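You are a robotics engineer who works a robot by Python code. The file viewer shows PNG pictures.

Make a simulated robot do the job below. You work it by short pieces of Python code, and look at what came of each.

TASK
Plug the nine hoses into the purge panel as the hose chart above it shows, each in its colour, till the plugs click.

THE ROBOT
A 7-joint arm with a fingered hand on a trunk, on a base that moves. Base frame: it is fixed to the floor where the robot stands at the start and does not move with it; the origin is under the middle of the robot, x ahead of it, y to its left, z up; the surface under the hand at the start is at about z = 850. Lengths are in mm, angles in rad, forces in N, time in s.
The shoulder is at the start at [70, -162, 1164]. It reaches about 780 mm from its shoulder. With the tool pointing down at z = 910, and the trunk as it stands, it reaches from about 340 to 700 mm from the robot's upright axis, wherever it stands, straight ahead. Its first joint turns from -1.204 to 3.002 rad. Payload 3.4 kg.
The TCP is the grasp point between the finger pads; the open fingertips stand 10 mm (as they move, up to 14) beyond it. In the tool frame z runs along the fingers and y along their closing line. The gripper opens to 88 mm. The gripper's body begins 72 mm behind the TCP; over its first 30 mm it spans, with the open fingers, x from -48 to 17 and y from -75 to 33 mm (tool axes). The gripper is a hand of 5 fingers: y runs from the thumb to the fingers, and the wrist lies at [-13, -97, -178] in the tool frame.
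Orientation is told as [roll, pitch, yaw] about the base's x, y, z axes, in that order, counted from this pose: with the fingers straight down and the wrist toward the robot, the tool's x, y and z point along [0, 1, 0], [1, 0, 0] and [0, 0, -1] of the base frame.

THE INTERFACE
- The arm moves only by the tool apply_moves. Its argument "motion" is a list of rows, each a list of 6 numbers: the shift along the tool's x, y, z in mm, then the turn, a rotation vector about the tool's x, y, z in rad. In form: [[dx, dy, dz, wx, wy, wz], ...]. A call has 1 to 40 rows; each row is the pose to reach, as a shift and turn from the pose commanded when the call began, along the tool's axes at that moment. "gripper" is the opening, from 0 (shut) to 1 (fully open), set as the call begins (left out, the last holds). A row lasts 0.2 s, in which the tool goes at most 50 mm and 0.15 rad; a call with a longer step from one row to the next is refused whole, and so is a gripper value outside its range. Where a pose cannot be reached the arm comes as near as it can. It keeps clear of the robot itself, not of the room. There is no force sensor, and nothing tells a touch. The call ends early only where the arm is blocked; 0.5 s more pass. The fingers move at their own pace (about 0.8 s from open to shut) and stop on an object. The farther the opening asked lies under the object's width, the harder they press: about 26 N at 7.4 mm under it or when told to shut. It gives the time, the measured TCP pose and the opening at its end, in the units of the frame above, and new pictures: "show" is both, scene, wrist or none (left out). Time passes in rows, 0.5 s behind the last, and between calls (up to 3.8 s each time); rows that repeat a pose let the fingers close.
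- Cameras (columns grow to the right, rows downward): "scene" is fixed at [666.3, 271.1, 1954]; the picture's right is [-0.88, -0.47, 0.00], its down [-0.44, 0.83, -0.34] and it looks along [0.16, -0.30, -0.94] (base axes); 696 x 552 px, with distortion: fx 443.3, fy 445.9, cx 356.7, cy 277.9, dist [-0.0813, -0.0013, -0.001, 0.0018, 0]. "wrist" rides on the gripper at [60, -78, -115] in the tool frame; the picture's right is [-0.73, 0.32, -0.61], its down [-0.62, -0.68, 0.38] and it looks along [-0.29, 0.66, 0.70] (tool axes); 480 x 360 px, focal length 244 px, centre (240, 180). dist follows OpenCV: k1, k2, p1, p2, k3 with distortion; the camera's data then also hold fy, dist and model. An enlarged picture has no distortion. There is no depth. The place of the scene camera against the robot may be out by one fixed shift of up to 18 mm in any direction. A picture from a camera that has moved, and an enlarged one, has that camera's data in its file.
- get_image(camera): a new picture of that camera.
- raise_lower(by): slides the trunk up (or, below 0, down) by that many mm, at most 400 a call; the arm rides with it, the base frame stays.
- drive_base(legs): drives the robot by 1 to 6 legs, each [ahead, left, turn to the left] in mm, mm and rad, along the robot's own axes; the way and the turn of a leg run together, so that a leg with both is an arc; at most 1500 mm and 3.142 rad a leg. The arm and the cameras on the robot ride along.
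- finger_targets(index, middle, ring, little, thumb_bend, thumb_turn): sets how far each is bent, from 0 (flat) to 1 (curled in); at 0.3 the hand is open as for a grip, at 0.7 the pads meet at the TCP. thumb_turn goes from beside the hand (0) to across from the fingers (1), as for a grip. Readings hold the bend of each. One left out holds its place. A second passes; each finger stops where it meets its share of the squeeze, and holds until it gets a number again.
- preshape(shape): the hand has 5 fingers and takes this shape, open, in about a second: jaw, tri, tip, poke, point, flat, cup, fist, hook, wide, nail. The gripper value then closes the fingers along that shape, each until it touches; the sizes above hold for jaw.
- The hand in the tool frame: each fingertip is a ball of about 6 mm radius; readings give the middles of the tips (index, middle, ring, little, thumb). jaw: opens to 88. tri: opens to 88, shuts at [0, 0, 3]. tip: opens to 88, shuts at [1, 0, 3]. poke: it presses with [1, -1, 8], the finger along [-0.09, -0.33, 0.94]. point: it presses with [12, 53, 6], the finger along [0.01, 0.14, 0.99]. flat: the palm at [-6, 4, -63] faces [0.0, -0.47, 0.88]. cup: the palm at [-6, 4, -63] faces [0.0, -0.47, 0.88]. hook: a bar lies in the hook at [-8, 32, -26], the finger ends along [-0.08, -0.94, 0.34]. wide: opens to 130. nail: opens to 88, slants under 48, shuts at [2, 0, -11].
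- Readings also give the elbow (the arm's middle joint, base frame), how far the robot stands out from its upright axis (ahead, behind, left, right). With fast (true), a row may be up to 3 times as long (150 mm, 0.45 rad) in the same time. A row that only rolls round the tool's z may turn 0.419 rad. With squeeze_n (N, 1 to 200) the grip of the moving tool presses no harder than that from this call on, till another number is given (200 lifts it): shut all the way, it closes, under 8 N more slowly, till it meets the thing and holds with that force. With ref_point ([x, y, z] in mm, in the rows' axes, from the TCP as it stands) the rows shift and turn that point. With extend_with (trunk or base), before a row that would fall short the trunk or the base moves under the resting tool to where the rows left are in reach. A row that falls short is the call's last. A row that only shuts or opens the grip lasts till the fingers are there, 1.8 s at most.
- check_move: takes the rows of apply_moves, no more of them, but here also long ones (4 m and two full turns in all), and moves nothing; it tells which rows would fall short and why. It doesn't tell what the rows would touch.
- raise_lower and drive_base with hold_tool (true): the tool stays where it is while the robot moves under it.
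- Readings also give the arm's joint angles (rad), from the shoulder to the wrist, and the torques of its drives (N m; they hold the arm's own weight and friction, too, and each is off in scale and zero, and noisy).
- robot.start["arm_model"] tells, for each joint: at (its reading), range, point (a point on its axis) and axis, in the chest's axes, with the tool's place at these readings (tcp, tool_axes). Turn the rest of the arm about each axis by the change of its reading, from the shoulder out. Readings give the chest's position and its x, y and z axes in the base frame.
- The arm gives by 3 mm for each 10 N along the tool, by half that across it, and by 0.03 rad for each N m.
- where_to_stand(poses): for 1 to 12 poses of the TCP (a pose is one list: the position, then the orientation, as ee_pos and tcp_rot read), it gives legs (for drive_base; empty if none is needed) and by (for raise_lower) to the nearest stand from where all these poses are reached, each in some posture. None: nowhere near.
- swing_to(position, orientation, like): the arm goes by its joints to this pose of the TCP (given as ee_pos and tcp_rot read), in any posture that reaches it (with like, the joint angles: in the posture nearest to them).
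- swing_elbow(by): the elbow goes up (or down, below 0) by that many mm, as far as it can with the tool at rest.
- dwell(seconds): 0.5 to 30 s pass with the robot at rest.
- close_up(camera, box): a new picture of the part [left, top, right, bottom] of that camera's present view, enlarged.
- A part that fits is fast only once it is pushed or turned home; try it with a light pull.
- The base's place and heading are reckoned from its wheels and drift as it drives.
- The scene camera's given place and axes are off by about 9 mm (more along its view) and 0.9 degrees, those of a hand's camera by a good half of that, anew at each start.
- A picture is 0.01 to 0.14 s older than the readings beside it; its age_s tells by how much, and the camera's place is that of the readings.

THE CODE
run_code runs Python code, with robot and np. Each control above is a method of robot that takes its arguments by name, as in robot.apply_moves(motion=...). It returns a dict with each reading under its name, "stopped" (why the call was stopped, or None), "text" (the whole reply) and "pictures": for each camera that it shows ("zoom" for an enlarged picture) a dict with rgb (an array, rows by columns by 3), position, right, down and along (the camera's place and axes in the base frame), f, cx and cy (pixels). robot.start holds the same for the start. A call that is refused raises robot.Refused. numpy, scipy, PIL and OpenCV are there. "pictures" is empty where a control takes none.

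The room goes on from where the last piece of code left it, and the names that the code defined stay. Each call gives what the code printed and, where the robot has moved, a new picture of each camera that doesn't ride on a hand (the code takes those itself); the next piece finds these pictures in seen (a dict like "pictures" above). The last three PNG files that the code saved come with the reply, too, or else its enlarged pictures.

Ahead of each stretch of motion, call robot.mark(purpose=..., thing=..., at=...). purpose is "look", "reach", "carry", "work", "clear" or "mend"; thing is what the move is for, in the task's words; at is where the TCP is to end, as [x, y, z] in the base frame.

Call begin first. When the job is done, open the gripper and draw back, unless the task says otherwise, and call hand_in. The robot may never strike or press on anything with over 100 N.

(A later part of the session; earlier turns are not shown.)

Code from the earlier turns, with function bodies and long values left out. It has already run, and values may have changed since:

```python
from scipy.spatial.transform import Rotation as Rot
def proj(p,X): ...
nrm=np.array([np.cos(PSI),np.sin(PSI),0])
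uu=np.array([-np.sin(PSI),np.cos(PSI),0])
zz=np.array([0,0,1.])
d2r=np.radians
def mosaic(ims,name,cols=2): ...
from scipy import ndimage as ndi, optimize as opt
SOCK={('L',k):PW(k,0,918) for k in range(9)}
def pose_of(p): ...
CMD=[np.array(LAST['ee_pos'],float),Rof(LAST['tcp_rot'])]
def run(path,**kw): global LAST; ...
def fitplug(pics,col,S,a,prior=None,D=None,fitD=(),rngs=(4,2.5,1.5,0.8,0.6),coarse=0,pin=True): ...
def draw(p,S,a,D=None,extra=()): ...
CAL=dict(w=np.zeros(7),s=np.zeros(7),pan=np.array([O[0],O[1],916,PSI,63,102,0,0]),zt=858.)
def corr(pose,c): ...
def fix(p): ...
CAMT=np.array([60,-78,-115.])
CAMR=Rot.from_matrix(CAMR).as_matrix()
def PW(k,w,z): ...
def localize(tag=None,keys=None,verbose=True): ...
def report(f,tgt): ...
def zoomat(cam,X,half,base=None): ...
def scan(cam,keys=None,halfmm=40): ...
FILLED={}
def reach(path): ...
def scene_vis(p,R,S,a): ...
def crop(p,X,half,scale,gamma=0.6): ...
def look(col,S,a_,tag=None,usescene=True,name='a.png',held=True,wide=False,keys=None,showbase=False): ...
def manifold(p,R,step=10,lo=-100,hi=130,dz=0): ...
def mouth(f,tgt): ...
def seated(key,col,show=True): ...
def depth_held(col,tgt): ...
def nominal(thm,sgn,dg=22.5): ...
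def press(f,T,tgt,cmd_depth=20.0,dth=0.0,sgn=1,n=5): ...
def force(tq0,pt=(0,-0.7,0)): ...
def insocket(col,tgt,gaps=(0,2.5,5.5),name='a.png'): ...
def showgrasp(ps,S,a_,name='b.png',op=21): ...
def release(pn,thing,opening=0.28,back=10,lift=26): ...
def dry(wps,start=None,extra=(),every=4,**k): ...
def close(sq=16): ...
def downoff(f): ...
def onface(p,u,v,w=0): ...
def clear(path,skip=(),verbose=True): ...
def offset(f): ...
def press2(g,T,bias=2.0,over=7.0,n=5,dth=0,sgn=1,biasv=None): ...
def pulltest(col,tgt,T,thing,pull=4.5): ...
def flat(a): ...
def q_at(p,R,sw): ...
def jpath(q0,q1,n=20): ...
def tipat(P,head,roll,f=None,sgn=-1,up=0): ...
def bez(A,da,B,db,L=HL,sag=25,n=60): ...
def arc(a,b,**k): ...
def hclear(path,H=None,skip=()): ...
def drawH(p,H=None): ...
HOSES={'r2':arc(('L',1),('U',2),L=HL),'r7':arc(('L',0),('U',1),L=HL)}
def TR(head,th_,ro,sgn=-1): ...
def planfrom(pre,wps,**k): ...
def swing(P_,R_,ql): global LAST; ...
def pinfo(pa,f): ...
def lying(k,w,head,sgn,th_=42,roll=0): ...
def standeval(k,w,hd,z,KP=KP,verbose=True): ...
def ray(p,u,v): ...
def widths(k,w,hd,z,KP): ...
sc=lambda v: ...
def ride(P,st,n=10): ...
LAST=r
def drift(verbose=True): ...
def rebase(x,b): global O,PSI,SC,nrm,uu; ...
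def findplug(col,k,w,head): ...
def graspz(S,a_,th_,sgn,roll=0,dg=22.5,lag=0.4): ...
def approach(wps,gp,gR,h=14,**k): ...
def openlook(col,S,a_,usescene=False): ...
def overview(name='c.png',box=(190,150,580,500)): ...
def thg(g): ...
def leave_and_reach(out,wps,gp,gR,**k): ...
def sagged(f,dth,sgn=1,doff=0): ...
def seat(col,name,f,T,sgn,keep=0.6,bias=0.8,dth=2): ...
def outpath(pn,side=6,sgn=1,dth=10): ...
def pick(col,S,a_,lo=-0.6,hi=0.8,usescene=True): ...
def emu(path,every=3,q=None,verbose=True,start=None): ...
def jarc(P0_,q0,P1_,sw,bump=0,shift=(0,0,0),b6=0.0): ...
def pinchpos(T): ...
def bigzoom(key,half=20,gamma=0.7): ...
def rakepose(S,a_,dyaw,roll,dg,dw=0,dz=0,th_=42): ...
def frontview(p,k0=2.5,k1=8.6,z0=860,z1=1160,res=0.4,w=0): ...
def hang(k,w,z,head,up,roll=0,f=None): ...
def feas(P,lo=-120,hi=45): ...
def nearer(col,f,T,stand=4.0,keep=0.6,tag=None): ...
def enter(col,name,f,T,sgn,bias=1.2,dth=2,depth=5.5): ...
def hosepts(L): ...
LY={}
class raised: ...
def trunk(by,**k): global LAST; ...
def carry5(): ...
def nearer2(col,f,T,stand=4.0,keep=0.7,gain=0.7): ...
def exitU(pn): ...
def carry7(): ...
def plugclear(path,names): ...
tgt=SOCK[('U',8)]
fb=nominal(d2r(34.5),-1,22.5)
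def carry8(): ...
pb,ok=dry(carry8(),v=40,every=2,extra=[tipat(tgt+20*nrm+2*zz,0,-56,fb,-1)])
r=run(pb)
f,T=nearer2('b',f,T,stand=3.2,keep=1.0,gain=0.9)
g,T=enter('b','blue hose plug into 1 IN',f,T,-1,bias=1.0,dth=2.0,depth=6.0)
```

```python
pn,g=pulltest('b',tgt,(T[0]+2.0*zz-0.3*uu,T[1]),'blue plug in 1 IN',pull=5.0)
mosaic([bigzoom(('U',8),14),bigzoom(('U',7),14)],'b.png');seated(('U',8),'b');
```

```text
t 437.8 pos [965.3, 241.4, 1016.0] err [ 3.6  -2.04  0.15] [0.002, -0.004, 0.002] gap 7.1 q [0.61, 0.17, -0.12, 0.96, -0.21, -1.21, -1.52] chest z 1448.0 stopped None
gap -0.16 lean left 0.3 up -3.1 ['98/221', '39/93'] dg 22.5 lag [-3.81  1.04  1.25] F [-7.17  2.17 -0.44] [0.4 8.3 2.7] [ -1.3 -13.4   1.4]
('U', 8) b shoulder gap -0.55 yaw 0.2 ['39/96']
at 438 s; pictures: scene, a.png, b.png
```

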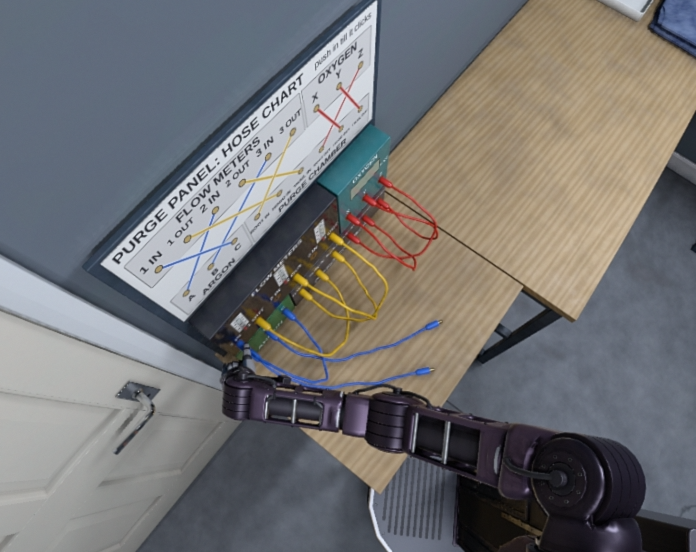

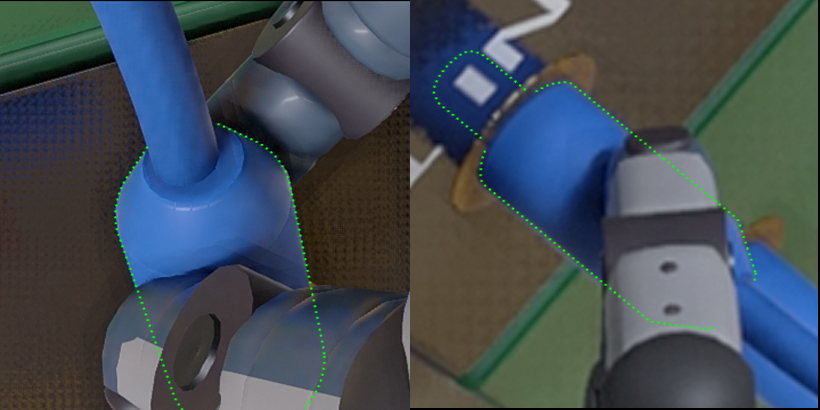

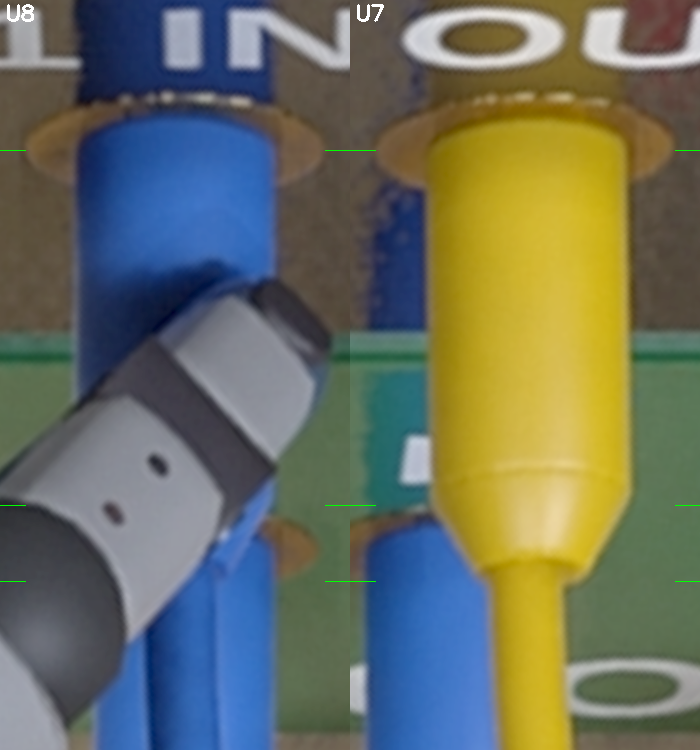

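```python
FILLED[('U',8)]='b'
```

```text
at 438 s; pictures: none, as the robot has not moved
```

```python
def plugobs(keys=None,fx=None,coarse=0,show=None):
    base=(fx or fix)(robot.get_image(camera='wrist')['pictures']['wrist']);H,W=base['rgb'].shape[:2];out={};ims=[]
    for key in (keys or FILLED):
        X=SOCK[key]+0.6*nrm;dep=(X-base['position'])@base['along']
        if dep<60 or dep>300:continue
        uv=proj(base,np.array([X,X-35*nrm]))
        if uv[:,0].min()<22 or uv[:,0].max()>W-22 or uv[:,1].min()<22 or uv[:,1].max()>H-22:continue
        p=(fx or fix)(zoomat('wrist',X-16*nrm,max(40,36*base['f']/dep),base));v=(X-p['position']);v/=np.linalg.norm(v)
        pr=lambda S,a:np.r_[(S-X)@v/1.0,a@uu/0.02,(a[2]-0.015)/0.02]
        try: g=fitplug([p],FILLED[key],X,nrm,pr,rngs=(3,2,1.5,1,0.8,0.6),coarse=coarse,pin=False)
        except Exception as e: continue
        n,m=map(int,g['info'][0].split('/'));d=g['S']-X;d-=v*(d@v)
        Y=np.c_[p['right'],p['down'],p['along']].T@(g['S']-p['position'])
        out[key]=dict(xy=Y[:2]/Y[2]*(1+CAL['w'][6]),q=n/m,d=np.array([d@nrm,d@uu,d[2]]),a=g['a'],dep=dep)
        ims.append(draw(crop(p,X-16*nrm,200,1.0,0.7),g['S'],g['a']))
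    if show and ims:mosaic(ims,show,4)
    return out
fx,T=localize()
for k_,o in plugobs(fx=fx,show='b.png').items():print(k_,'q %.2f'%o['q'],o['d'],np.degrees([o['a']@uu,o['a'][2]]),round(o['dep']))
```

```text
sockets 1 d [ 0.23 -0.52  0.32  1.04  1.05  0.76] rms 0.01 T-CMD [ 3.58 -1.67 -1.25] [0.004, -0.002, 0.001]
('L', 6) q 0.40 [-0.16  0.13 -0.2 ] [-1.55  0.75] 227
('L', 7) q 0.80 [ 0.2  -0.23  0.21] [ 0.22 -0.56] 234
('L', 8) q 0.51 [ 0.23 -0.12  0.16] [-0.38  0.44] 241
('U', 7) q 0.79 [-0.01 -0.35  0.21] [ 0.29 -0.63] 154
('U', 8) q 0.42 [ 0.64 -0.29  0.97] [-0.19  0.29] 161
at 438 s; pictures: b.png
```

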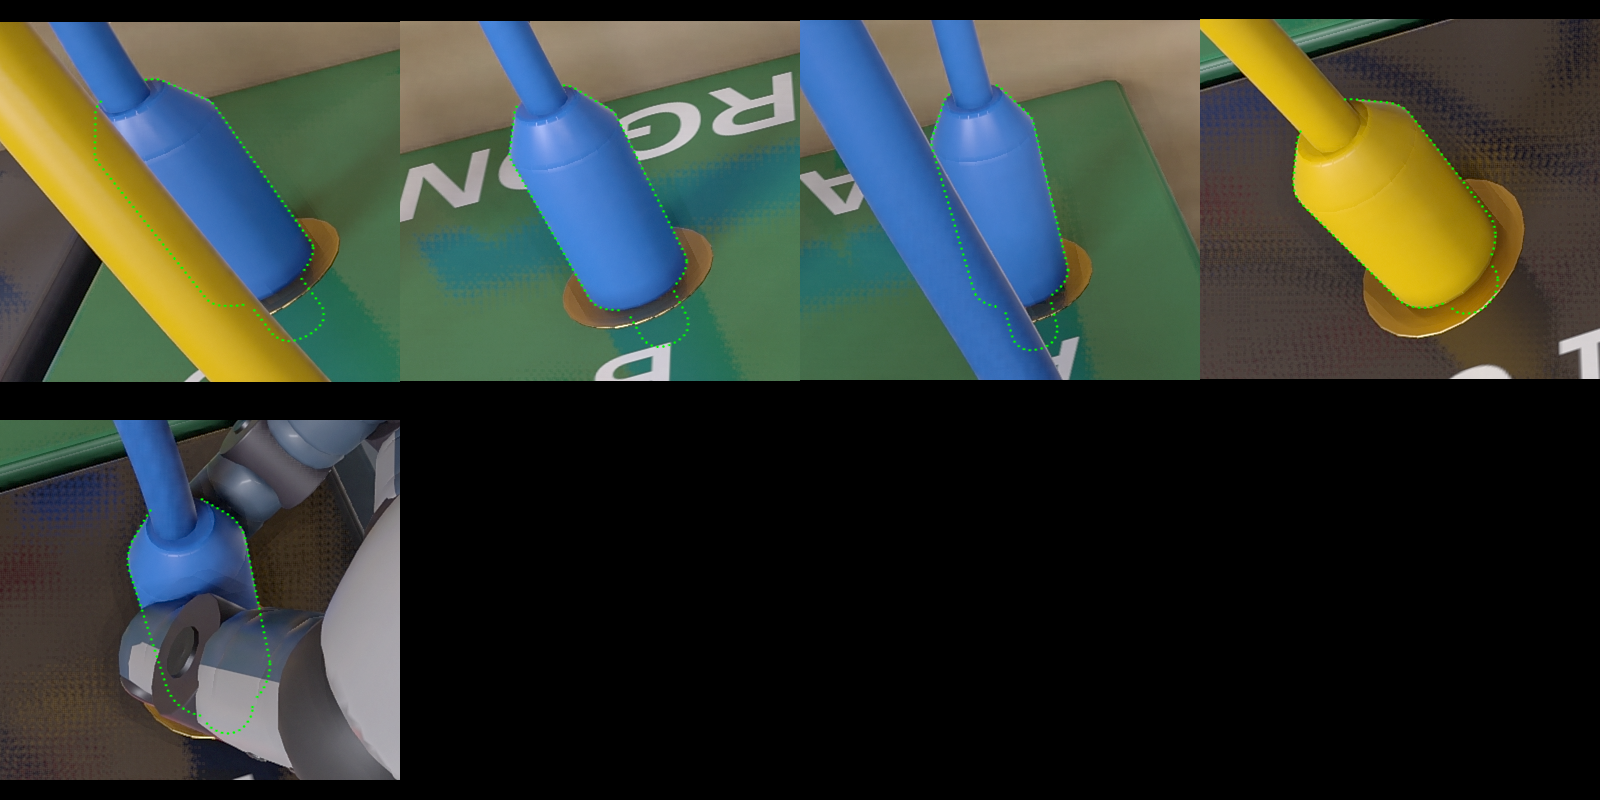

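```python
def landmarks(keys=None,coarse=0,fx=None):
    sc=scan('wrist',keys);L=[(SOCK[k],o['xy'],0.1,k) for k,o in sc.items() if o['e']<0.13 and o['q']>0.08 and 3.7<o['r']<4.6]
    L+=[(SOCK[k]+0.6*nrm,o['xy'],0.3,k) for k,o in plugobs(coarse=coarse,fx=fx).items() if o['q']>0.6 and np.linalg.norm(o['d'])<(12 if coarse else 4)]
    return L
def localize(tag=None,keys=None,verbose=True):
    L=landmarks(keys)
    raw=pose_of(robot.get_image(camera='wrist')['pictures']['wrist']);c=CAL['w'];rp=np.array(LAST['ee_pos'])
    def res(d):
        pose=corr(raw,d);po,R=corr(pose,c);Rt_=pose[1]@CAMR.T
        o=[d/np.r_[[0.7]*3,[0.002]*3],(pose[0]-Rt_@CAMT-rp)/1.0]
        if L:
            X=(np.array([l[0] for l in L])-po)@R;o.append(((X[:,:2]/X[:,2:]*(1+c[6])-np.array([l[1] for l in L]))*X[:,2:]/np.array([[l[2]] for l in L])).ravel())
        return np.concatenate(o)
    r=opt.least_squares(res,np.zeros(6),loss='soft_l1',f_scale=2,x_scale=np.r_[1,1,1,.003,.003,.003]);d=r.x
    pose=corr(raw,d);Rt_=pose[1]@CAMR.T;T=(pose[0]-Rt_@CAMT,Rt_);po,R=corr(pose,c)
    def fx(p):
        q={k:v for k,v in p.items() if k[0]!='_'};q.update(position=po,right=R[:,0],down=R[:,1],along=R[:,2],f=p['f']*(1+c[6]),raw=raw);q['fy']=q['f'];return q
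    if verbose:print('marks',['%s%d'%l[3] for l in L],'d',d*[1,1,1,1e3,1e3,1e3],'res %.1f'%(np.sqrt(np.mean(r.fun[9:]**2)) if L else 0),'T-CMD',T[0]-CMD[0],np.round(Rot.from_matrix(T[1]@CMD[1].T).as_rotvec(),3).tolist())
    return fx,T
localize();
HOSES['b1']=hosepts([(6,34,909),(6.1,80,893),(6.7,135,868),(7.3,180,880),(7.7,178,935),(7.95,120,990),(8,70,1009),(8,34,1014)])
S,a_,ps=findplug('b',2.55,314,-118);LY['b3']=('b',S,a_)
gp,gR=graspz(S,a_,42,-1,dg=23.0,lag=0.0);manifold(gp,gR,lo=-130,hi=40)
out=exitU(pn)
hov=(gp+[0,0,29],gR)
wps=[tipat(PW(7.8,110,1085),-18,-48,fb,-1,up=30),tipat(PW(6.3,220,1050),-52,-27,fb,-1,up=42),tipat(PW(4.1,295,962),-90,-8,fb,-1,up=24),hov]
path=planfrom(out,wps,v=48,w=0.14);clear(path[3:],skip=[('U',8)]);hclear(path[4:]);reach(path+[(gp,gR)]);emu(path+[(gp,gR)],2);plugclear([(gp,gR)],['b9'])
```

```text
marks ['U6', 'L7', 'U7'] d [ 0.58 -0.77 -0.01  1.21  0.68  0.48] res 0.4 T-CMD [ 3.28 -1.28 -1.09] [0.003, -0.002, 0.001]
b S [619.67 -56.54 856.7 ] kw [  2.56 313.76] head -118.1 [-0.61 -0.79 -0.  ] ['82/84']
 -125 [ 0.22 -0.21  1.39  1.23 -1.41 -0.44  0.41] 0.19 elbow z 1149
 -115 [ 0.13 -0.19  1.23  1.23 -1.31 -0.55  0.45] 0.21 elbow z 1144
 -105 [ 0.05 -0.15  1.07  1.23 -1.22 -0.65  0.51] 0.25 elbow z 1140
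  -95 [-0.03 -0.1   0.91  1.23 -1.14 -0.75  0.57] 0.30 elbow z 1138
  -85 [-0.1  -0.04  0.76  1.23 -1.05 -0.85  0.64] 0.36 elbow z 1138
  -75 [-0.16  0.03  0.61  1.23 -0.96 -0.94  0.72] 0.44 elbow z 1140
  -65 [-0.2   0.11  0.46  1.23 -0.87 -1.02  0.8 ] 0.39 elbow z 1144
  -55 [-0.24  0.2   0.32  1.23 -0.77 -1.1   0.88] 0.31 elbow z 1150
  -45 [-0.26  0.29  0.18  1.23 -0.67 -1.18  0.97] 0.24 elbow z 1157
  -35 [-0.27  0.38  0.03  1.23 -0.57 -1.24  1.07] 0.18 elbow z 1165
  -25 [-0.27  0.47 -0.12  1.23 -0.46 -1.29  1.17] 0.12 elbow z 1175
  -15 [-0.25  0.56 -0.27  1.23 -0.35 -1.33  1.27] 0.08 elbow z 1185
   -5 [-0.21  0.65 -0.44  1.23 -0.24 -1.37  1.37] 0.05 elbow z 1196
    5 [-0.15  0.73 -0.63  1.23 -0.12 -1.38  1.48] 0.03 elbow z 1207
   15 [-0.06  0.8  -0.84  1.23 -0.   -1.39  1.59] 0.02 elbow z 1217
   25 [ 0.05  0.85 -1.07  1.23  0.11 -1.39  1.7 ] 0.03 elbow z 1228
   35 [ 0.18  0.89 -1.32  1.23  0.23 -1.37  1.81] 0.05 elbow z 1237
21 rows {'panel': (36.0, 0, 'tTip'), 'table': (42.6, 20, 'iDIP'), 'plugs': (65.2, 0, 'tTip', ('U', 7))}
hoses {'r2': (105.6, 19, 'palmL'), 'r7': (157.0, 19, 'palmL'), 'r4': (120.9, 19, 'iPIP'), 'F': (52.2, 17, 'iMCP'), 'tube3': (251.9, 16, 'palmL'), 'tube5': (173.9, 2, 'tTip'), 'tube7': (59.3, 0, 'tTip'), 'b1': (36.8, 2, 'iTip'), 'b3': (29.3, 19, 'tTip'), 'b9': (66.2, 19, 'cam'), 'y5': (66.6, 17, 'iMCP'), 'y6': (71.6, 8, 'iTip')}
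every row is in reach
  row 2 [ 0.61  0.17 -0.12  0.96 -0.21 -1.22 -1.52] err 0.0 swivel -77
  row 4 [ 0.56  0.12 -0.1   1.11 -0.26 -1.33 -1.53] err 0.0 swivel -80
  row 6 [ 0.49 -0.    0.03  1.28 -0.44 -1.37 -1.58] err 0.0 swivel -91
  row 8 [ 0.32 -0.05 -0.01  1.49 -0.64 -1.31 -1.34] err 0.0 swivel -93
  row 10 [ 0.18 -0.09 -0.04  1.6  -0.89 -1.24 -1.06] err 0.0 swivel -96
  row 12 [ 0.02 -0.12 -0.05  1.66 -1.13 -1.19 -0.71] err 0.0 swivel -100
  row 14 [-0.12 -0.13 -0.03  1.67 -1.33 -1.2  -0.33] err 0.0 swivel -103
  row 16 [-0.2  -0.13  0.07  1.67 -1.31 -1.21 -0.06] err 0.0 swivel -102
  row 18 [-0.25 -0.12  0.2   1.67 -1.2  -1.17  0.15] err 0.0 swivel -97
  row 20 [-0.27 -0.08  0.35  1.62 -1.07 -1.12  0.33] err 0.0 swivel -88
  row 22 [-0.23 -0.03  0.51  1.5  -0.95 -1.06  0.51] err 0.0 swivel -78
  row 24 [-0.21  0.02  0.6   1.4  -0.88 -1.02  0.61] err 0.0 swivel -74
  row 25 [-0.16  0.05  0.59  1.23 -0.94 -0.95  0.73] err 0.0 swivel -73
  least margin 0.03
b9 (33.9, 0, 'cam', 3)
at 438 s; pictures: scene, 2422_zoom.png, 2423_zoom.png, 2425_zoom.png
```

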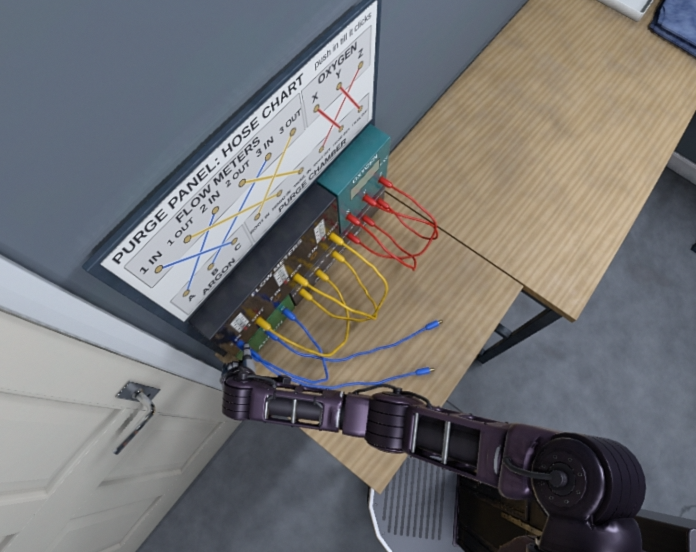

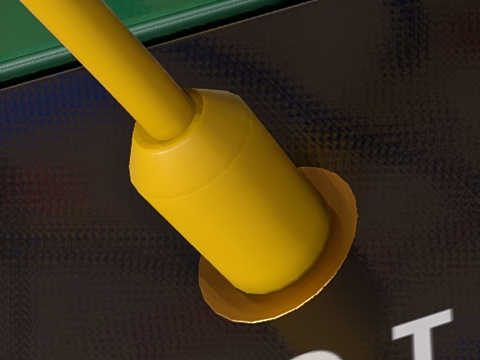

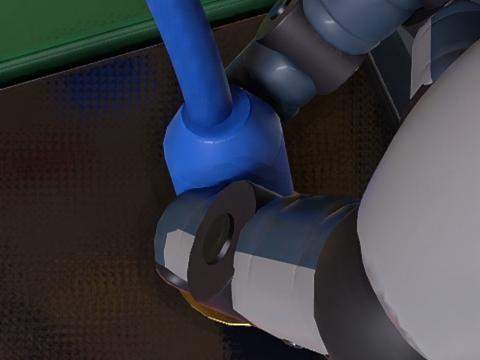

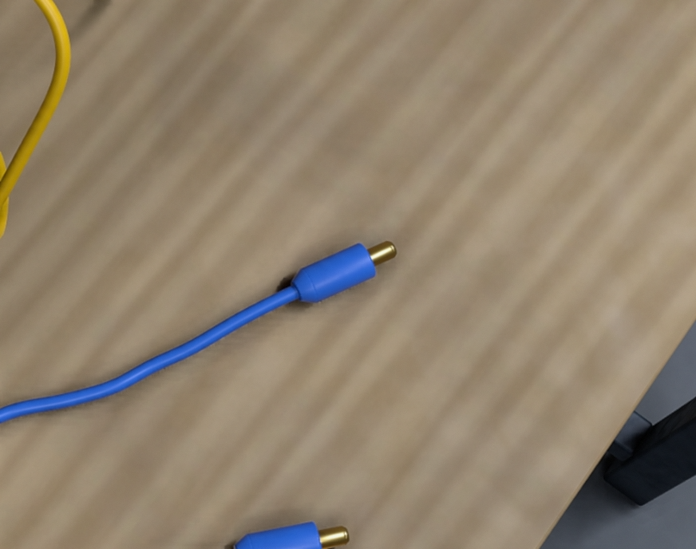

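```python
robot.mark(purpose='clear',thing='blue plug in 1 IN',at=out[-1][0].round().tolist())
run(path[:2],gripper=0.27)
robot.mark(purpose='reach',thing='loose plug of the blue hose from ARGON B',at=gp.round().tolist())
r=run(path[2:])
f,T=openlook('b',S,a_,False)
overview('c.png')
mosaic([bigzoom(('U',8),14),bigzoom(('U',7),14)],'b.png');seated(('U',8),'b');
```

```text
t 438.8 pos [961.5, 243.1, 1015.1] err [-1.18 -0.17 -0.75] [0.002, 0.0, 0.001] gap 24.7 q [0.61, 0.17, -0.12, 0.96, -0.21, -1.22, -1.52] chest z 1448.5 stopped None
t 444.4 pos [634.9, -37.3, 888.1] err [-0.17  0.1  -1.38] [0.002, -0.0, -0.001] gap 26.7 q [-0.26, 0.11, 0.46, 1.4, -0.79, -1.11, 0.7] chest z 1447.1 stopped None
marks [] d [ 0.19  0.26 -0.44 -0.41  0.22 -0.05] res 0.0 T-CMD [ 0.38 -0.54 -2.14] [0.002, 0.001, 0.002]
S [620.01 -55.21 856.44] ['174/225'] R 7.90 | tool a [-0.74  0.    0.67] theta 42.0 dg 21.6 tips beyond axis -29.0 gap 26.7 sd [0.15 0.51 0.23 0.38 0.31]
open offset -28.07 side -1.6
('U', 8) b shoulder gap -0.41 yaw -0.0 ['63/96']
at 444 s; pictures: scene, a.png, c.png, b.png
```

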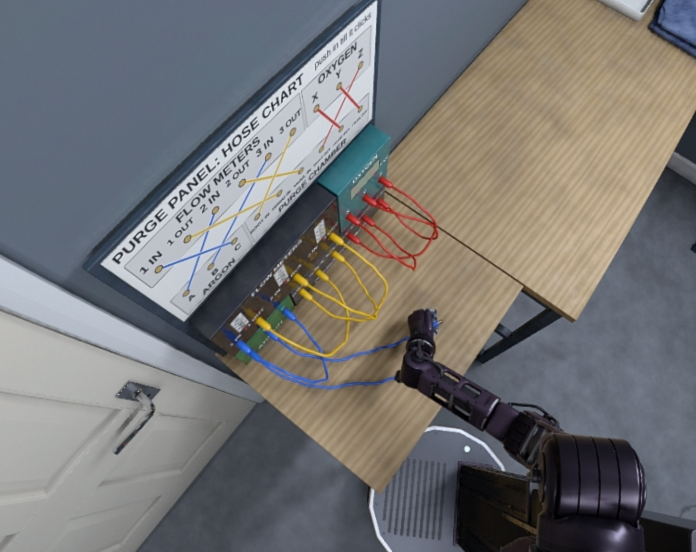

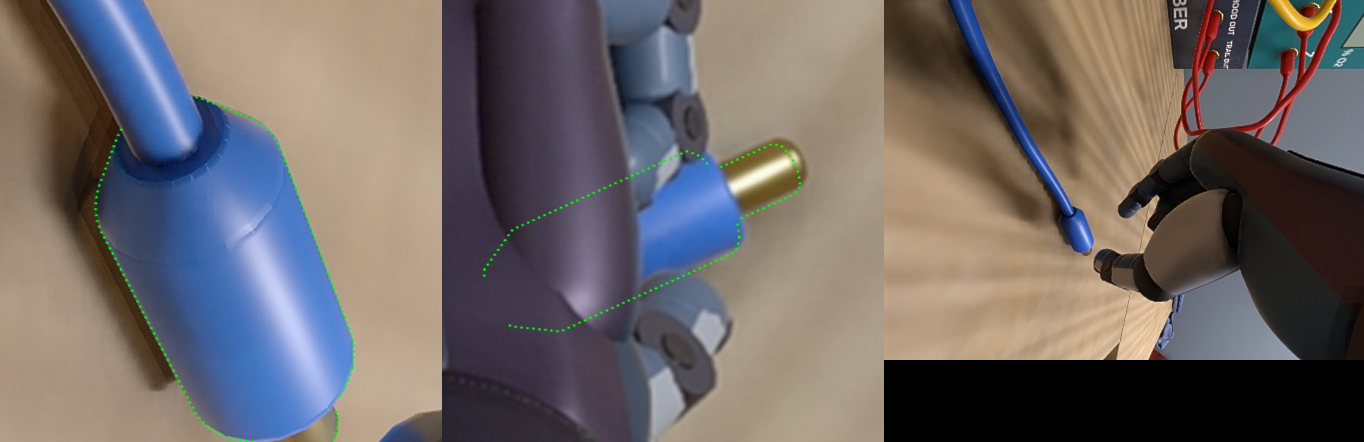

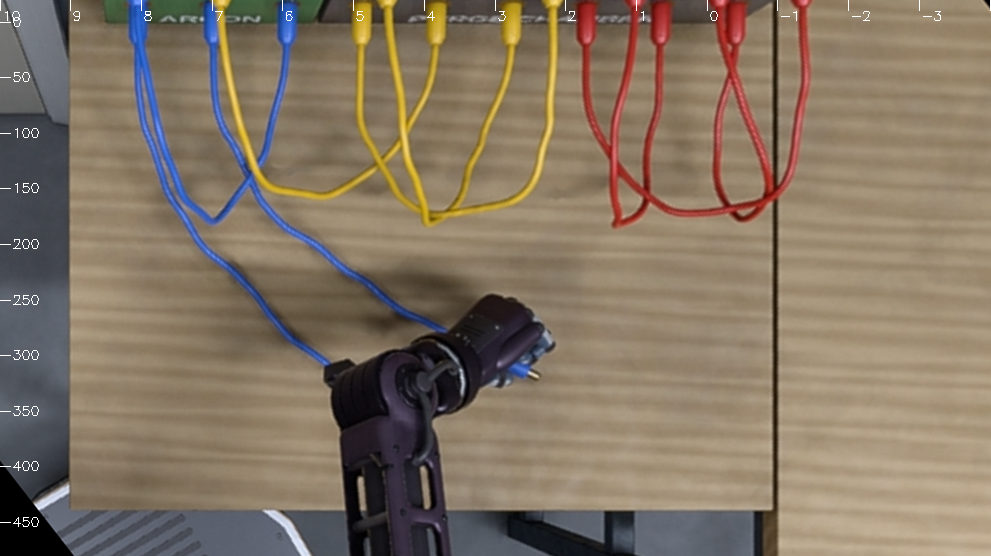

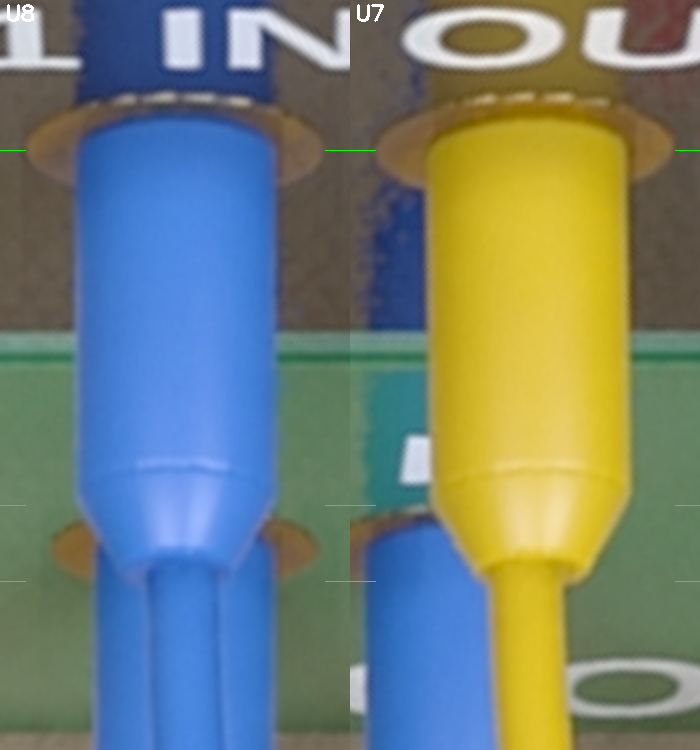

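```python
S=f['S'];a_=flat(f['a'])
dsp=(S-23.6*a_-[0,0,0.6])-(T[0]+T[1]@np.array([0.9,-0.5,3.0]));print(dsp)
gp=CMD[0]+dsp;gR=CMD[1].copy()
path=[(gp+[0,0,16],gR),(gp+[0,0,6],gR),(gp+[0,0,1.5],gR),(gp,gR)];clear(path)
if reach(path):
    run(path)
    f,T,ok=pick('b',S,a_,-0.45,0.75,False);print(ok)
```

```text
[  0.24   2.14 -28.67]
4 rows {'panel': (244.7, 3, 'iMCP'), 'table': (14.0, 3, 'iDIP'), 'plugs': (193.5, 1, 'iMCP', ('L', 3))}
every row is in reach
t 445.3 pos [636.2, -35.7, 860.8] err [ 0.89 -0.43 -0.01] [-0.001, 0.003, 0.001] gap 26.7 q [-0.24, 0.2, 0.32, 1.23, -0.77, -1.11, 0.88] chest z 1447.6 stopped None
marks [] d [ 0.4   0.16 -0.14 -0.22  0.47 -0.09] res 0.0 T-CMD [ 1.1  -0.41 -0.99] [0.002, 0.002, 0.001]
S [618.86 -54.66 857.93] ['135/232'] R 7.90 | tool a [-0.76 -0.06  0.65] theta 40.3 dg 24.3 tips beyond axis -0.7 gap 26.7 sd [0.39 0.61 0.24 1.08 0.53]
open offset 0.24 side -0.7
t 447.1 pos [636.0, -35.6, 860.8] err [ 0.69 -0.33 -0.01] [0.001, 0.0, 0.0] gap 11.0 q [-0.24, 0.2, 0.32, 1.23, -0.77, -1.11, 0.88] chest z 1447.5 stopped None
[0.7, 10.0, 3.2] [-0.1, -12.5, 2.0]
marks [] d [ 0.41  0.17 -0.13 -0.23  0.48 -0.09] res 0.0 T-CMD [ 0.91 -0.28 -1.  ] [0.002, 0.001, 0.002]
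S [619.99 -54.46 857.14] ['93/219'] R 7.90 | tool a [-0.75 -0.    0.66] theta 41.6 dg 23.4 tips beyond axis -0.7 gap 11.0 sd [0.72 0.88 0.52 1.88 1.1 ]
offset 0.015286738172618565
True
at 447 s; pictures: scene, a.png
```

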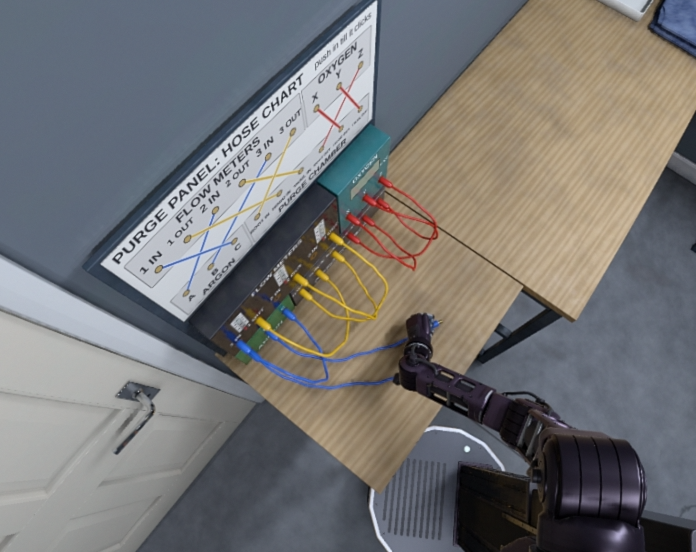

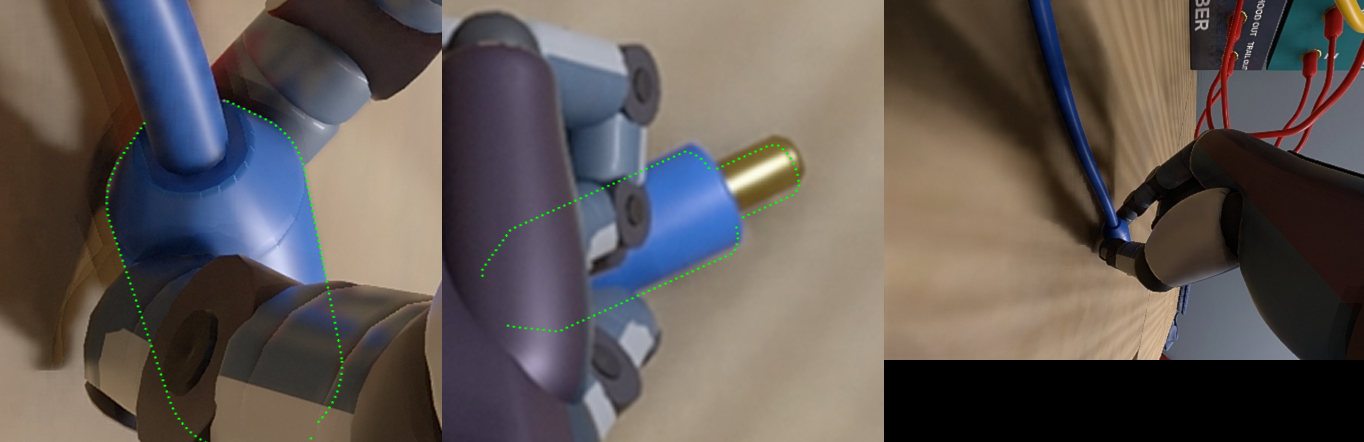

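```python
tgt=SOCK[('U',4)]
fa=nominal(d2r(38),-1,23.3);fb=nominal(d2r(35),-1,23.3)
RO=-34
def carry4():
    return [(CMD[0]+[0,0,28]-5*a_,CMD[1]),tipat(PW(2.8,305,955),-104,-4,fa,-1,up=20),tipat(PW(3.3,250,1030),-70,-16,fb,-1,up=38),tipat(PW(3.8,160,1064),-34,-26,fb,-1,up=38),tipat(PW(3.95,65,1043),-8,RO+2,fb,-1,up=16),tipat(tgt-13*nrm+1.5*zz,0,RO,fb,-1,up=1)]
pb,ok=dry(carry4(),v=38,every=2,extra=[tipat(tgt+20*nrm+2*zz,0,RO,fb,-1)]);hclear(pb,skip=['b3'])
print(scene_vis(*pb[-1],tgt-25*nrm,nrm),scene_vis(*tipat(tgt-3*nrm,0,RO,fb,-1),tgt-15*nrm,nrm))
```

```text
21 rows {'panel': (36.1, 20, 'little'), 'table': (31.2, 0, 'iDIP'), 'plugs': (20.1, 20, 'iPIP', ('U', 5))}
every row is in reach
  row 2 [-0.29  0.18  0.31  1.44 -0.77 -1.23  0.71] err 0.0 swivel -58
  row 4 [-0.31  0.15  0.26  1.56 -0.9  -1.3   0.5 ] err 0.0 swivel -62
  row 6 [-0.35  0.18  0.18  1.65 -0.96 -1.3   0.33] err 0.0 swivel -60
  row 8 [-0.4   0.24  0.1   1.75 -0.98 -1.28  0.16] err 0.0 swivel -55
  row 10 [-0.44  0.34  0.05  1.83 -0.92 -1.2   0.02] err 0.0 swivel -46
  row 12 [-0.48  0.48  0.03  1.87 -0.8  -1.06 -0.1 ] err 0.0 swivel -34
  row 14 [-0.49  0.67  0.01  1.88 -0.56 -0.93 -0.21] err 0.0 swivel -20
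  row 16 [-0.46  0.92 -0.04  1.81 -0.17 -0.79 -0.33] err 0.0 swivel -6
  row 18 [-0.27  1.17 -0.27  1.64  0.29 -0.59 -0.53] err 0.0 swivel 8
  row 20 [ 0.17  1.2  -0.64  1.35  0.98 -0.56 -1.17] err 0.0 swivel 9
  row 21 [ 0.25  1.17 -0.67  1.26  1.11 -0.6  -1.34] err 0.0 swivel 6
  least margin 0.11
hoses {'r2': (102.5, 20, 'tTip'), 'r7': (160.7, 0, 'palmL'), 'r4': (125.8, 0, 'iPIP'), 'F': (38.0, 20, 'tTip'), 'tube3': (39.6, 20, 'tTip'), 'tube5': (46.2, 20, 'palmL'), 'tube7': (153.7, 20, 'palmL'), 'b1': (132.8, 20, 'iDIP'), 'b9': (54.5, 0, 'cam'), 'y5': (12.8, 20, 'iPIP'), 'y6': (87.7, 20, 'iTip')}
[16. 11.  2.] [16.  8. -1.]
at 447 s; pictures: scene
```

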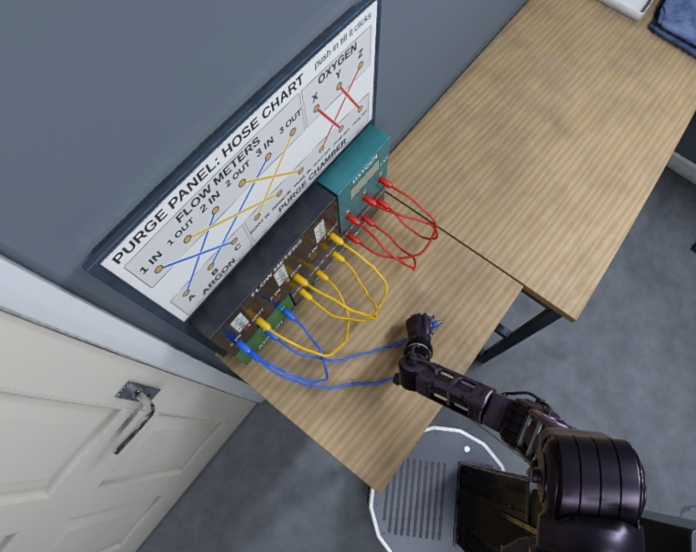

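```python
robot.mark(purpose='carry',thing='blue hose plug to 3 IN',at=pb[-1][0].round().tolist())
r=run(pb);print(r['fingertips'][0],r['fingertips'][4])
TQ0=np.array(LAST['joint torques'])
f,T,fx=look('b',fb,None,showbase=True,wide=True);report(f,tgt);print('offset',offset(f))
overview('c.png');
```

```text
t 452.5 pos [893.1, -6.4, 1015.9] err [-2.45  1.1  -0.28] [-0.003, 0.001, 0.001] gap 10.3 q [0.21, 1.16, -0.61, 1.29, 1.07, -0.62, -1.32] chest z 1447.0 stopped None
[0.7, 10.0, 3.2] [1.4, -11.4, 2.3]
marks ['L2', 'L3', 'L4', 'L5', 'U7', 'U8'] d [ 0.02 -0.16  0.25  0.11  0.29 -1.81] res 0.4 T-CMD [-1.07  0.84 -1.44] [-0.003, 0.001, 0.003]
S [ 918.29  -14.39 1010.95] ['86/226', '49/90'] R 7.96 | tool a [-0.77 -0.01  0.63] theta 39.3 dg 24.1 tips beyond axis -0.8 gap 10.3 sd [0.29 0.13 0.34 0.34 0.7 ]
tip from socket: left -1.64 up -3.35 depth -14.37 | axis left -2.7 up -2.3 deg
offset -0.7384680747587721
at 453 s; pictures: scene, a.png, c.png
```

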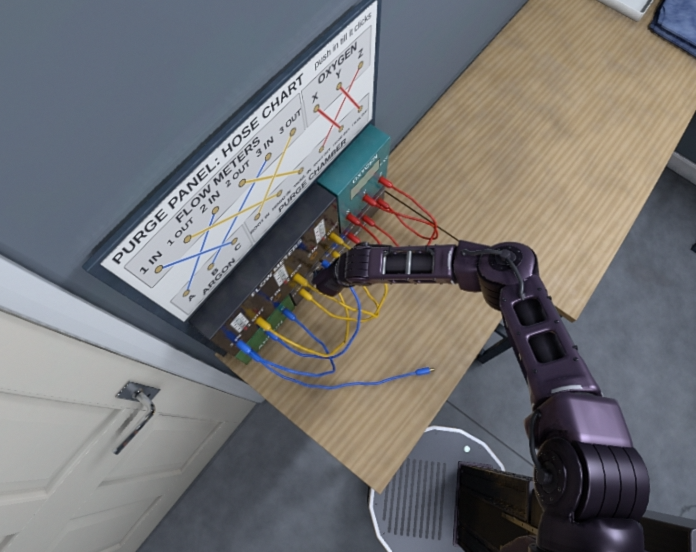

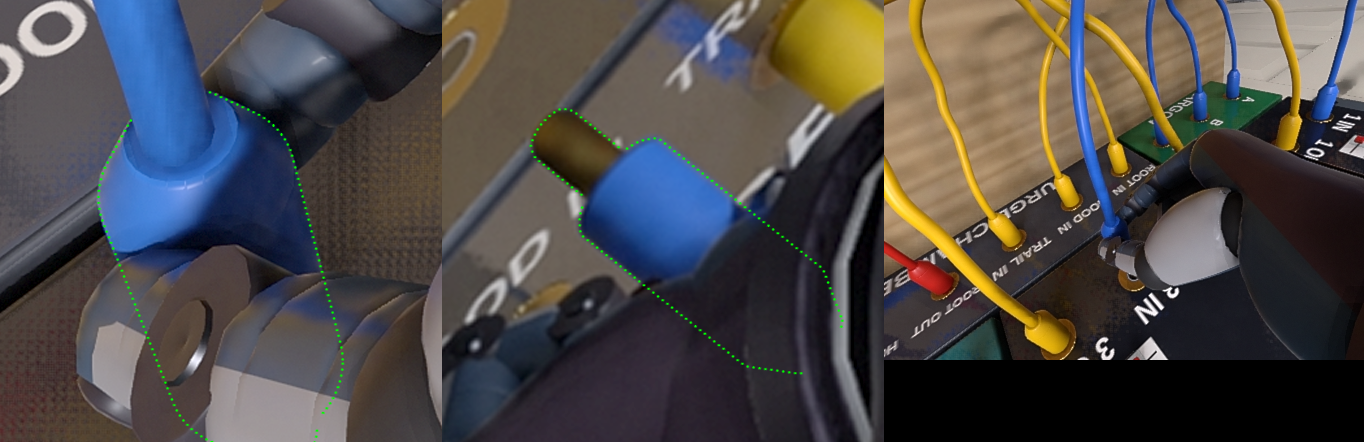

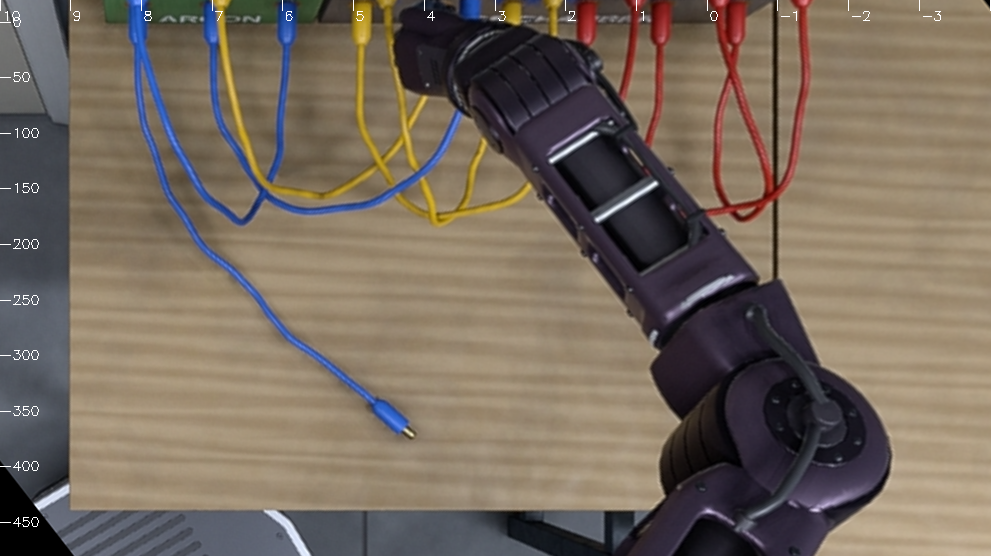

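```python
f,T=nearer2('b',f,T,stand=3.2,keep=1.0,gain=0.9)
clear([(T[0]+d_*nrm,T[1]) for d_ in (0,16,20)]);hclear([(T[0]+d_*nrm,T[1]) for d_ in (0,16,20)],skip=['r7','r4','b1','b3','b9'])
```

```text
every row is in reach
t 453.6 pos [906.5, -8.8, 1019.2] err [0.2  0.51 1.01] [0.002, 0.001, -0.002] gap 10.3 q [0.23, 1.15, -0.61, 1.24, 1.12, -0.59, -1.43] chest z 1447.0 stopped None
marks ['L3', 'L4', 'L5', 'U7', 'U8'] d [ 0.64  0.53 -0.24 -1.04  0.81 -1.08] res 0.2 T-CMD [-0.01  0.35 -0.51] [0.002, -0.0, -0.0]
S [ 930.47  -15.89 1014.7 ] ['97/227', '51/91'] R 7.97 | tool a [-0.77 -0.02  0.63] theta 39.4 dg 24.1 tips beyond axis -1.0 gap 10.3 sd [0.3  0.13 0.32 0.34 0.73]
tip from socket: left -0.65 up 0.88 depth -2.09 | axis left -0.9 up -0.0 deg
offset -0.8668655049803506
3 rows {'panel': (8.2, 2, 'little'), 'table': (156.0, 0, 'iDIP'), 'plugs': (8.3, 2, 'iPIP', ('U', 5))}
hoses {'r2': (103.0, 0, 'tTip'), 'F': (39.3, 0, 'tTip'), 'tube3': (15.8, 2, 'tIP'), 'tube5': (26.6, 2, 'palmL'), 'tube7': (147.8, 2, 'palmL'), 'y5': (12.5, 2, 'iPIP'), 'y6': (88.3, 0, 'iTip')}
at 454 s; pictures: scene, a.png
```

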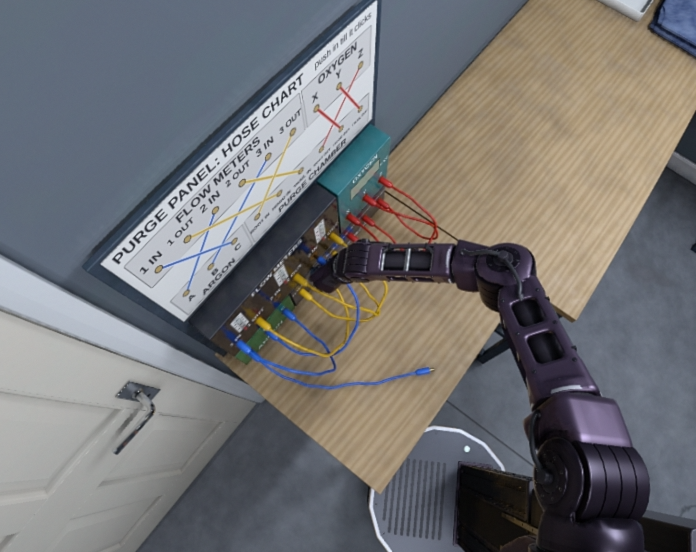

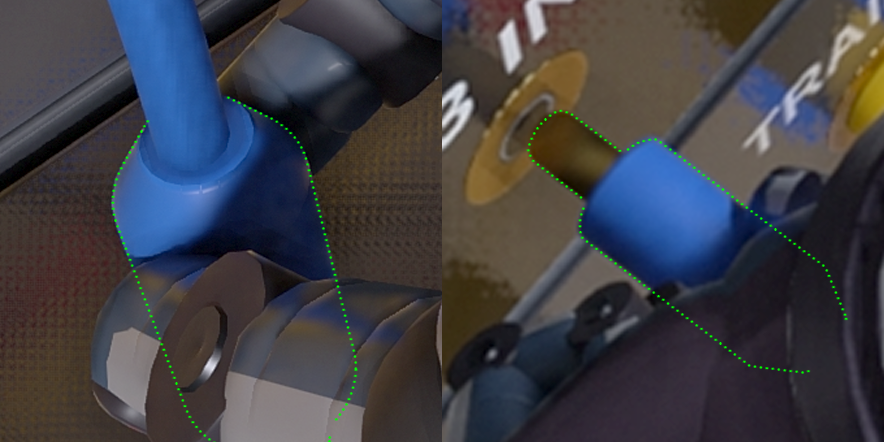

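```python
g,T=enter('b','blue hose plug into 3 IN',f,T,-1,bias=1.0,dth=1.5,depth=6.0)
```

```text
4 rows {'panel': (11.1, 3, 'little'), 'table': (155.6, 0, 'iDIP'), 'plugs': (7.9, 3, 'iPIP', ('U', 5))}
every row is in reach
t 454.7 pos [911.8, -8.7, 1018.0] err [-2.58  1.35  0.69] [0.001, 0.003, -0.003] gap 10.3 q [0.26, 1.13, -0.62, 1.2, 1.14, -0.6, -1.47] chest z 1447.9 stopped None
gap 9.71 lean left 0.1 up 0.8 ['103/230', '27/93'] dg 23.6 lag [ 2.45 -0.11  1.38] F [ 3.95  0.62 -2.82] [ 1.8 10.   2.9] [  1.4 -11.4   2.3]
theta 38.0 offset -0.65
pinch from socket axis: toward thumb -0.25 toward hand 0.34 depth -32.51
6 rows {'panel': (4.6, 5, 'tTip'), 'table': (156.2, 0, 'iDIP'), 'plugs': (9.1, 5, 'iPIP', ('U', 5))}
t 456.3 pos [923.0, -12.2, 1019.0] err [-7.67  1.47  0.66] [0.004, 0.008, -0.003] gap 10.7 q [0.32, 1.09, -0.62, 1.11, 1.2, -0.6, -1.59] chest z 1448.0 stopped None
gap 0.11 lean left 0.9 up -0.5 ['109/227', '21/91'] dg 21.5 lag [ 6.53 -0.29  0.21] F [16.3  -1.12 -3.67] [ 2.6 11.1  2.9] [  3.  -10.7   2.3]
theta 39.9 offset -1.69
1 rows {'panel': (11.0, 0, 'tTip'), 'table': (156.3, 0, 'iDIP'), 'plugs': (8.9, 0, 'iPIP', ('U', 5))}
pinch from socket axis: toward thumb 1.48 toward hand 1.86 depth -19.85
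at 456 s; pictures: scene, b.png, a.png
```

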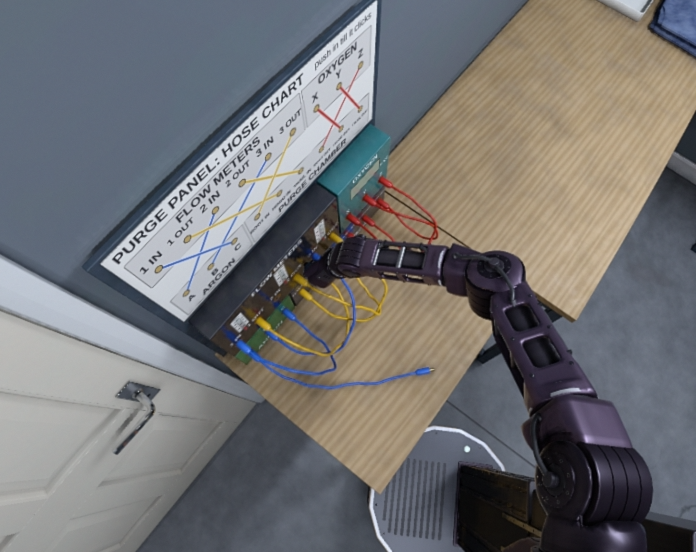

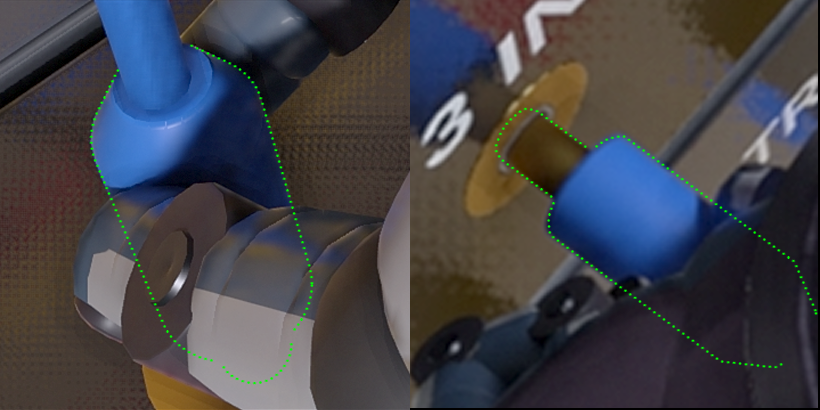

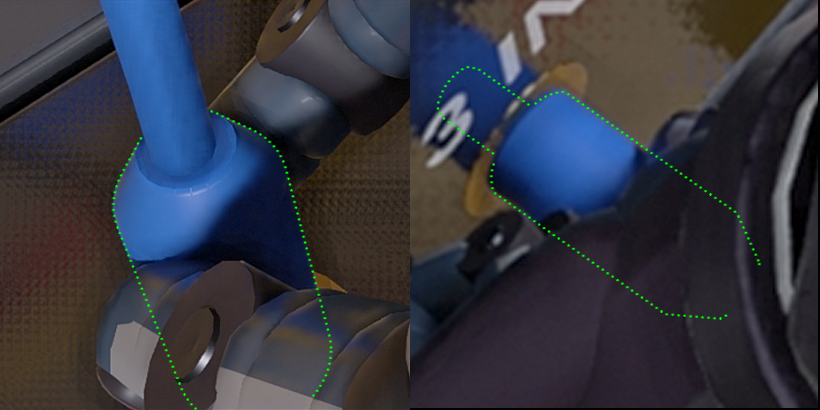

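```python
pn,g=pulltest('b',tgt,(T[0]-0.3*zz,T[1]),'blue plug in 3 IN',pull=5.0)
mosaic([bigzoom(('U',4),14),bigzoom(('U',8),14)],'b.png');seated(('U',4),'b');
```

```text
t 457.2 pos [920.5, -11.0, 1017.2] err [ 3.11  0.08 -0.62] [0.0, 0.001, 0.001] gap 8.5 q [0.27, 1.12, -0.61, 1.18, 1.14, -0.57, -1.5] chest z 1449.5 stopped None
gap -0.36 lean left -0.4 up -0.5 ['99/221', '28/90'] dg 24.5 lag [-2.97 -0.26  1.14] F [-5.69  1.85 -1.54] [ 0.5 10.1  3.1] [  0.7 -10.    1.5]
('U', 4) b shoulder gap -0.47 yaw -2.5 ['30/89']
at 457 s; pictures: scene, a.png, b.png
```

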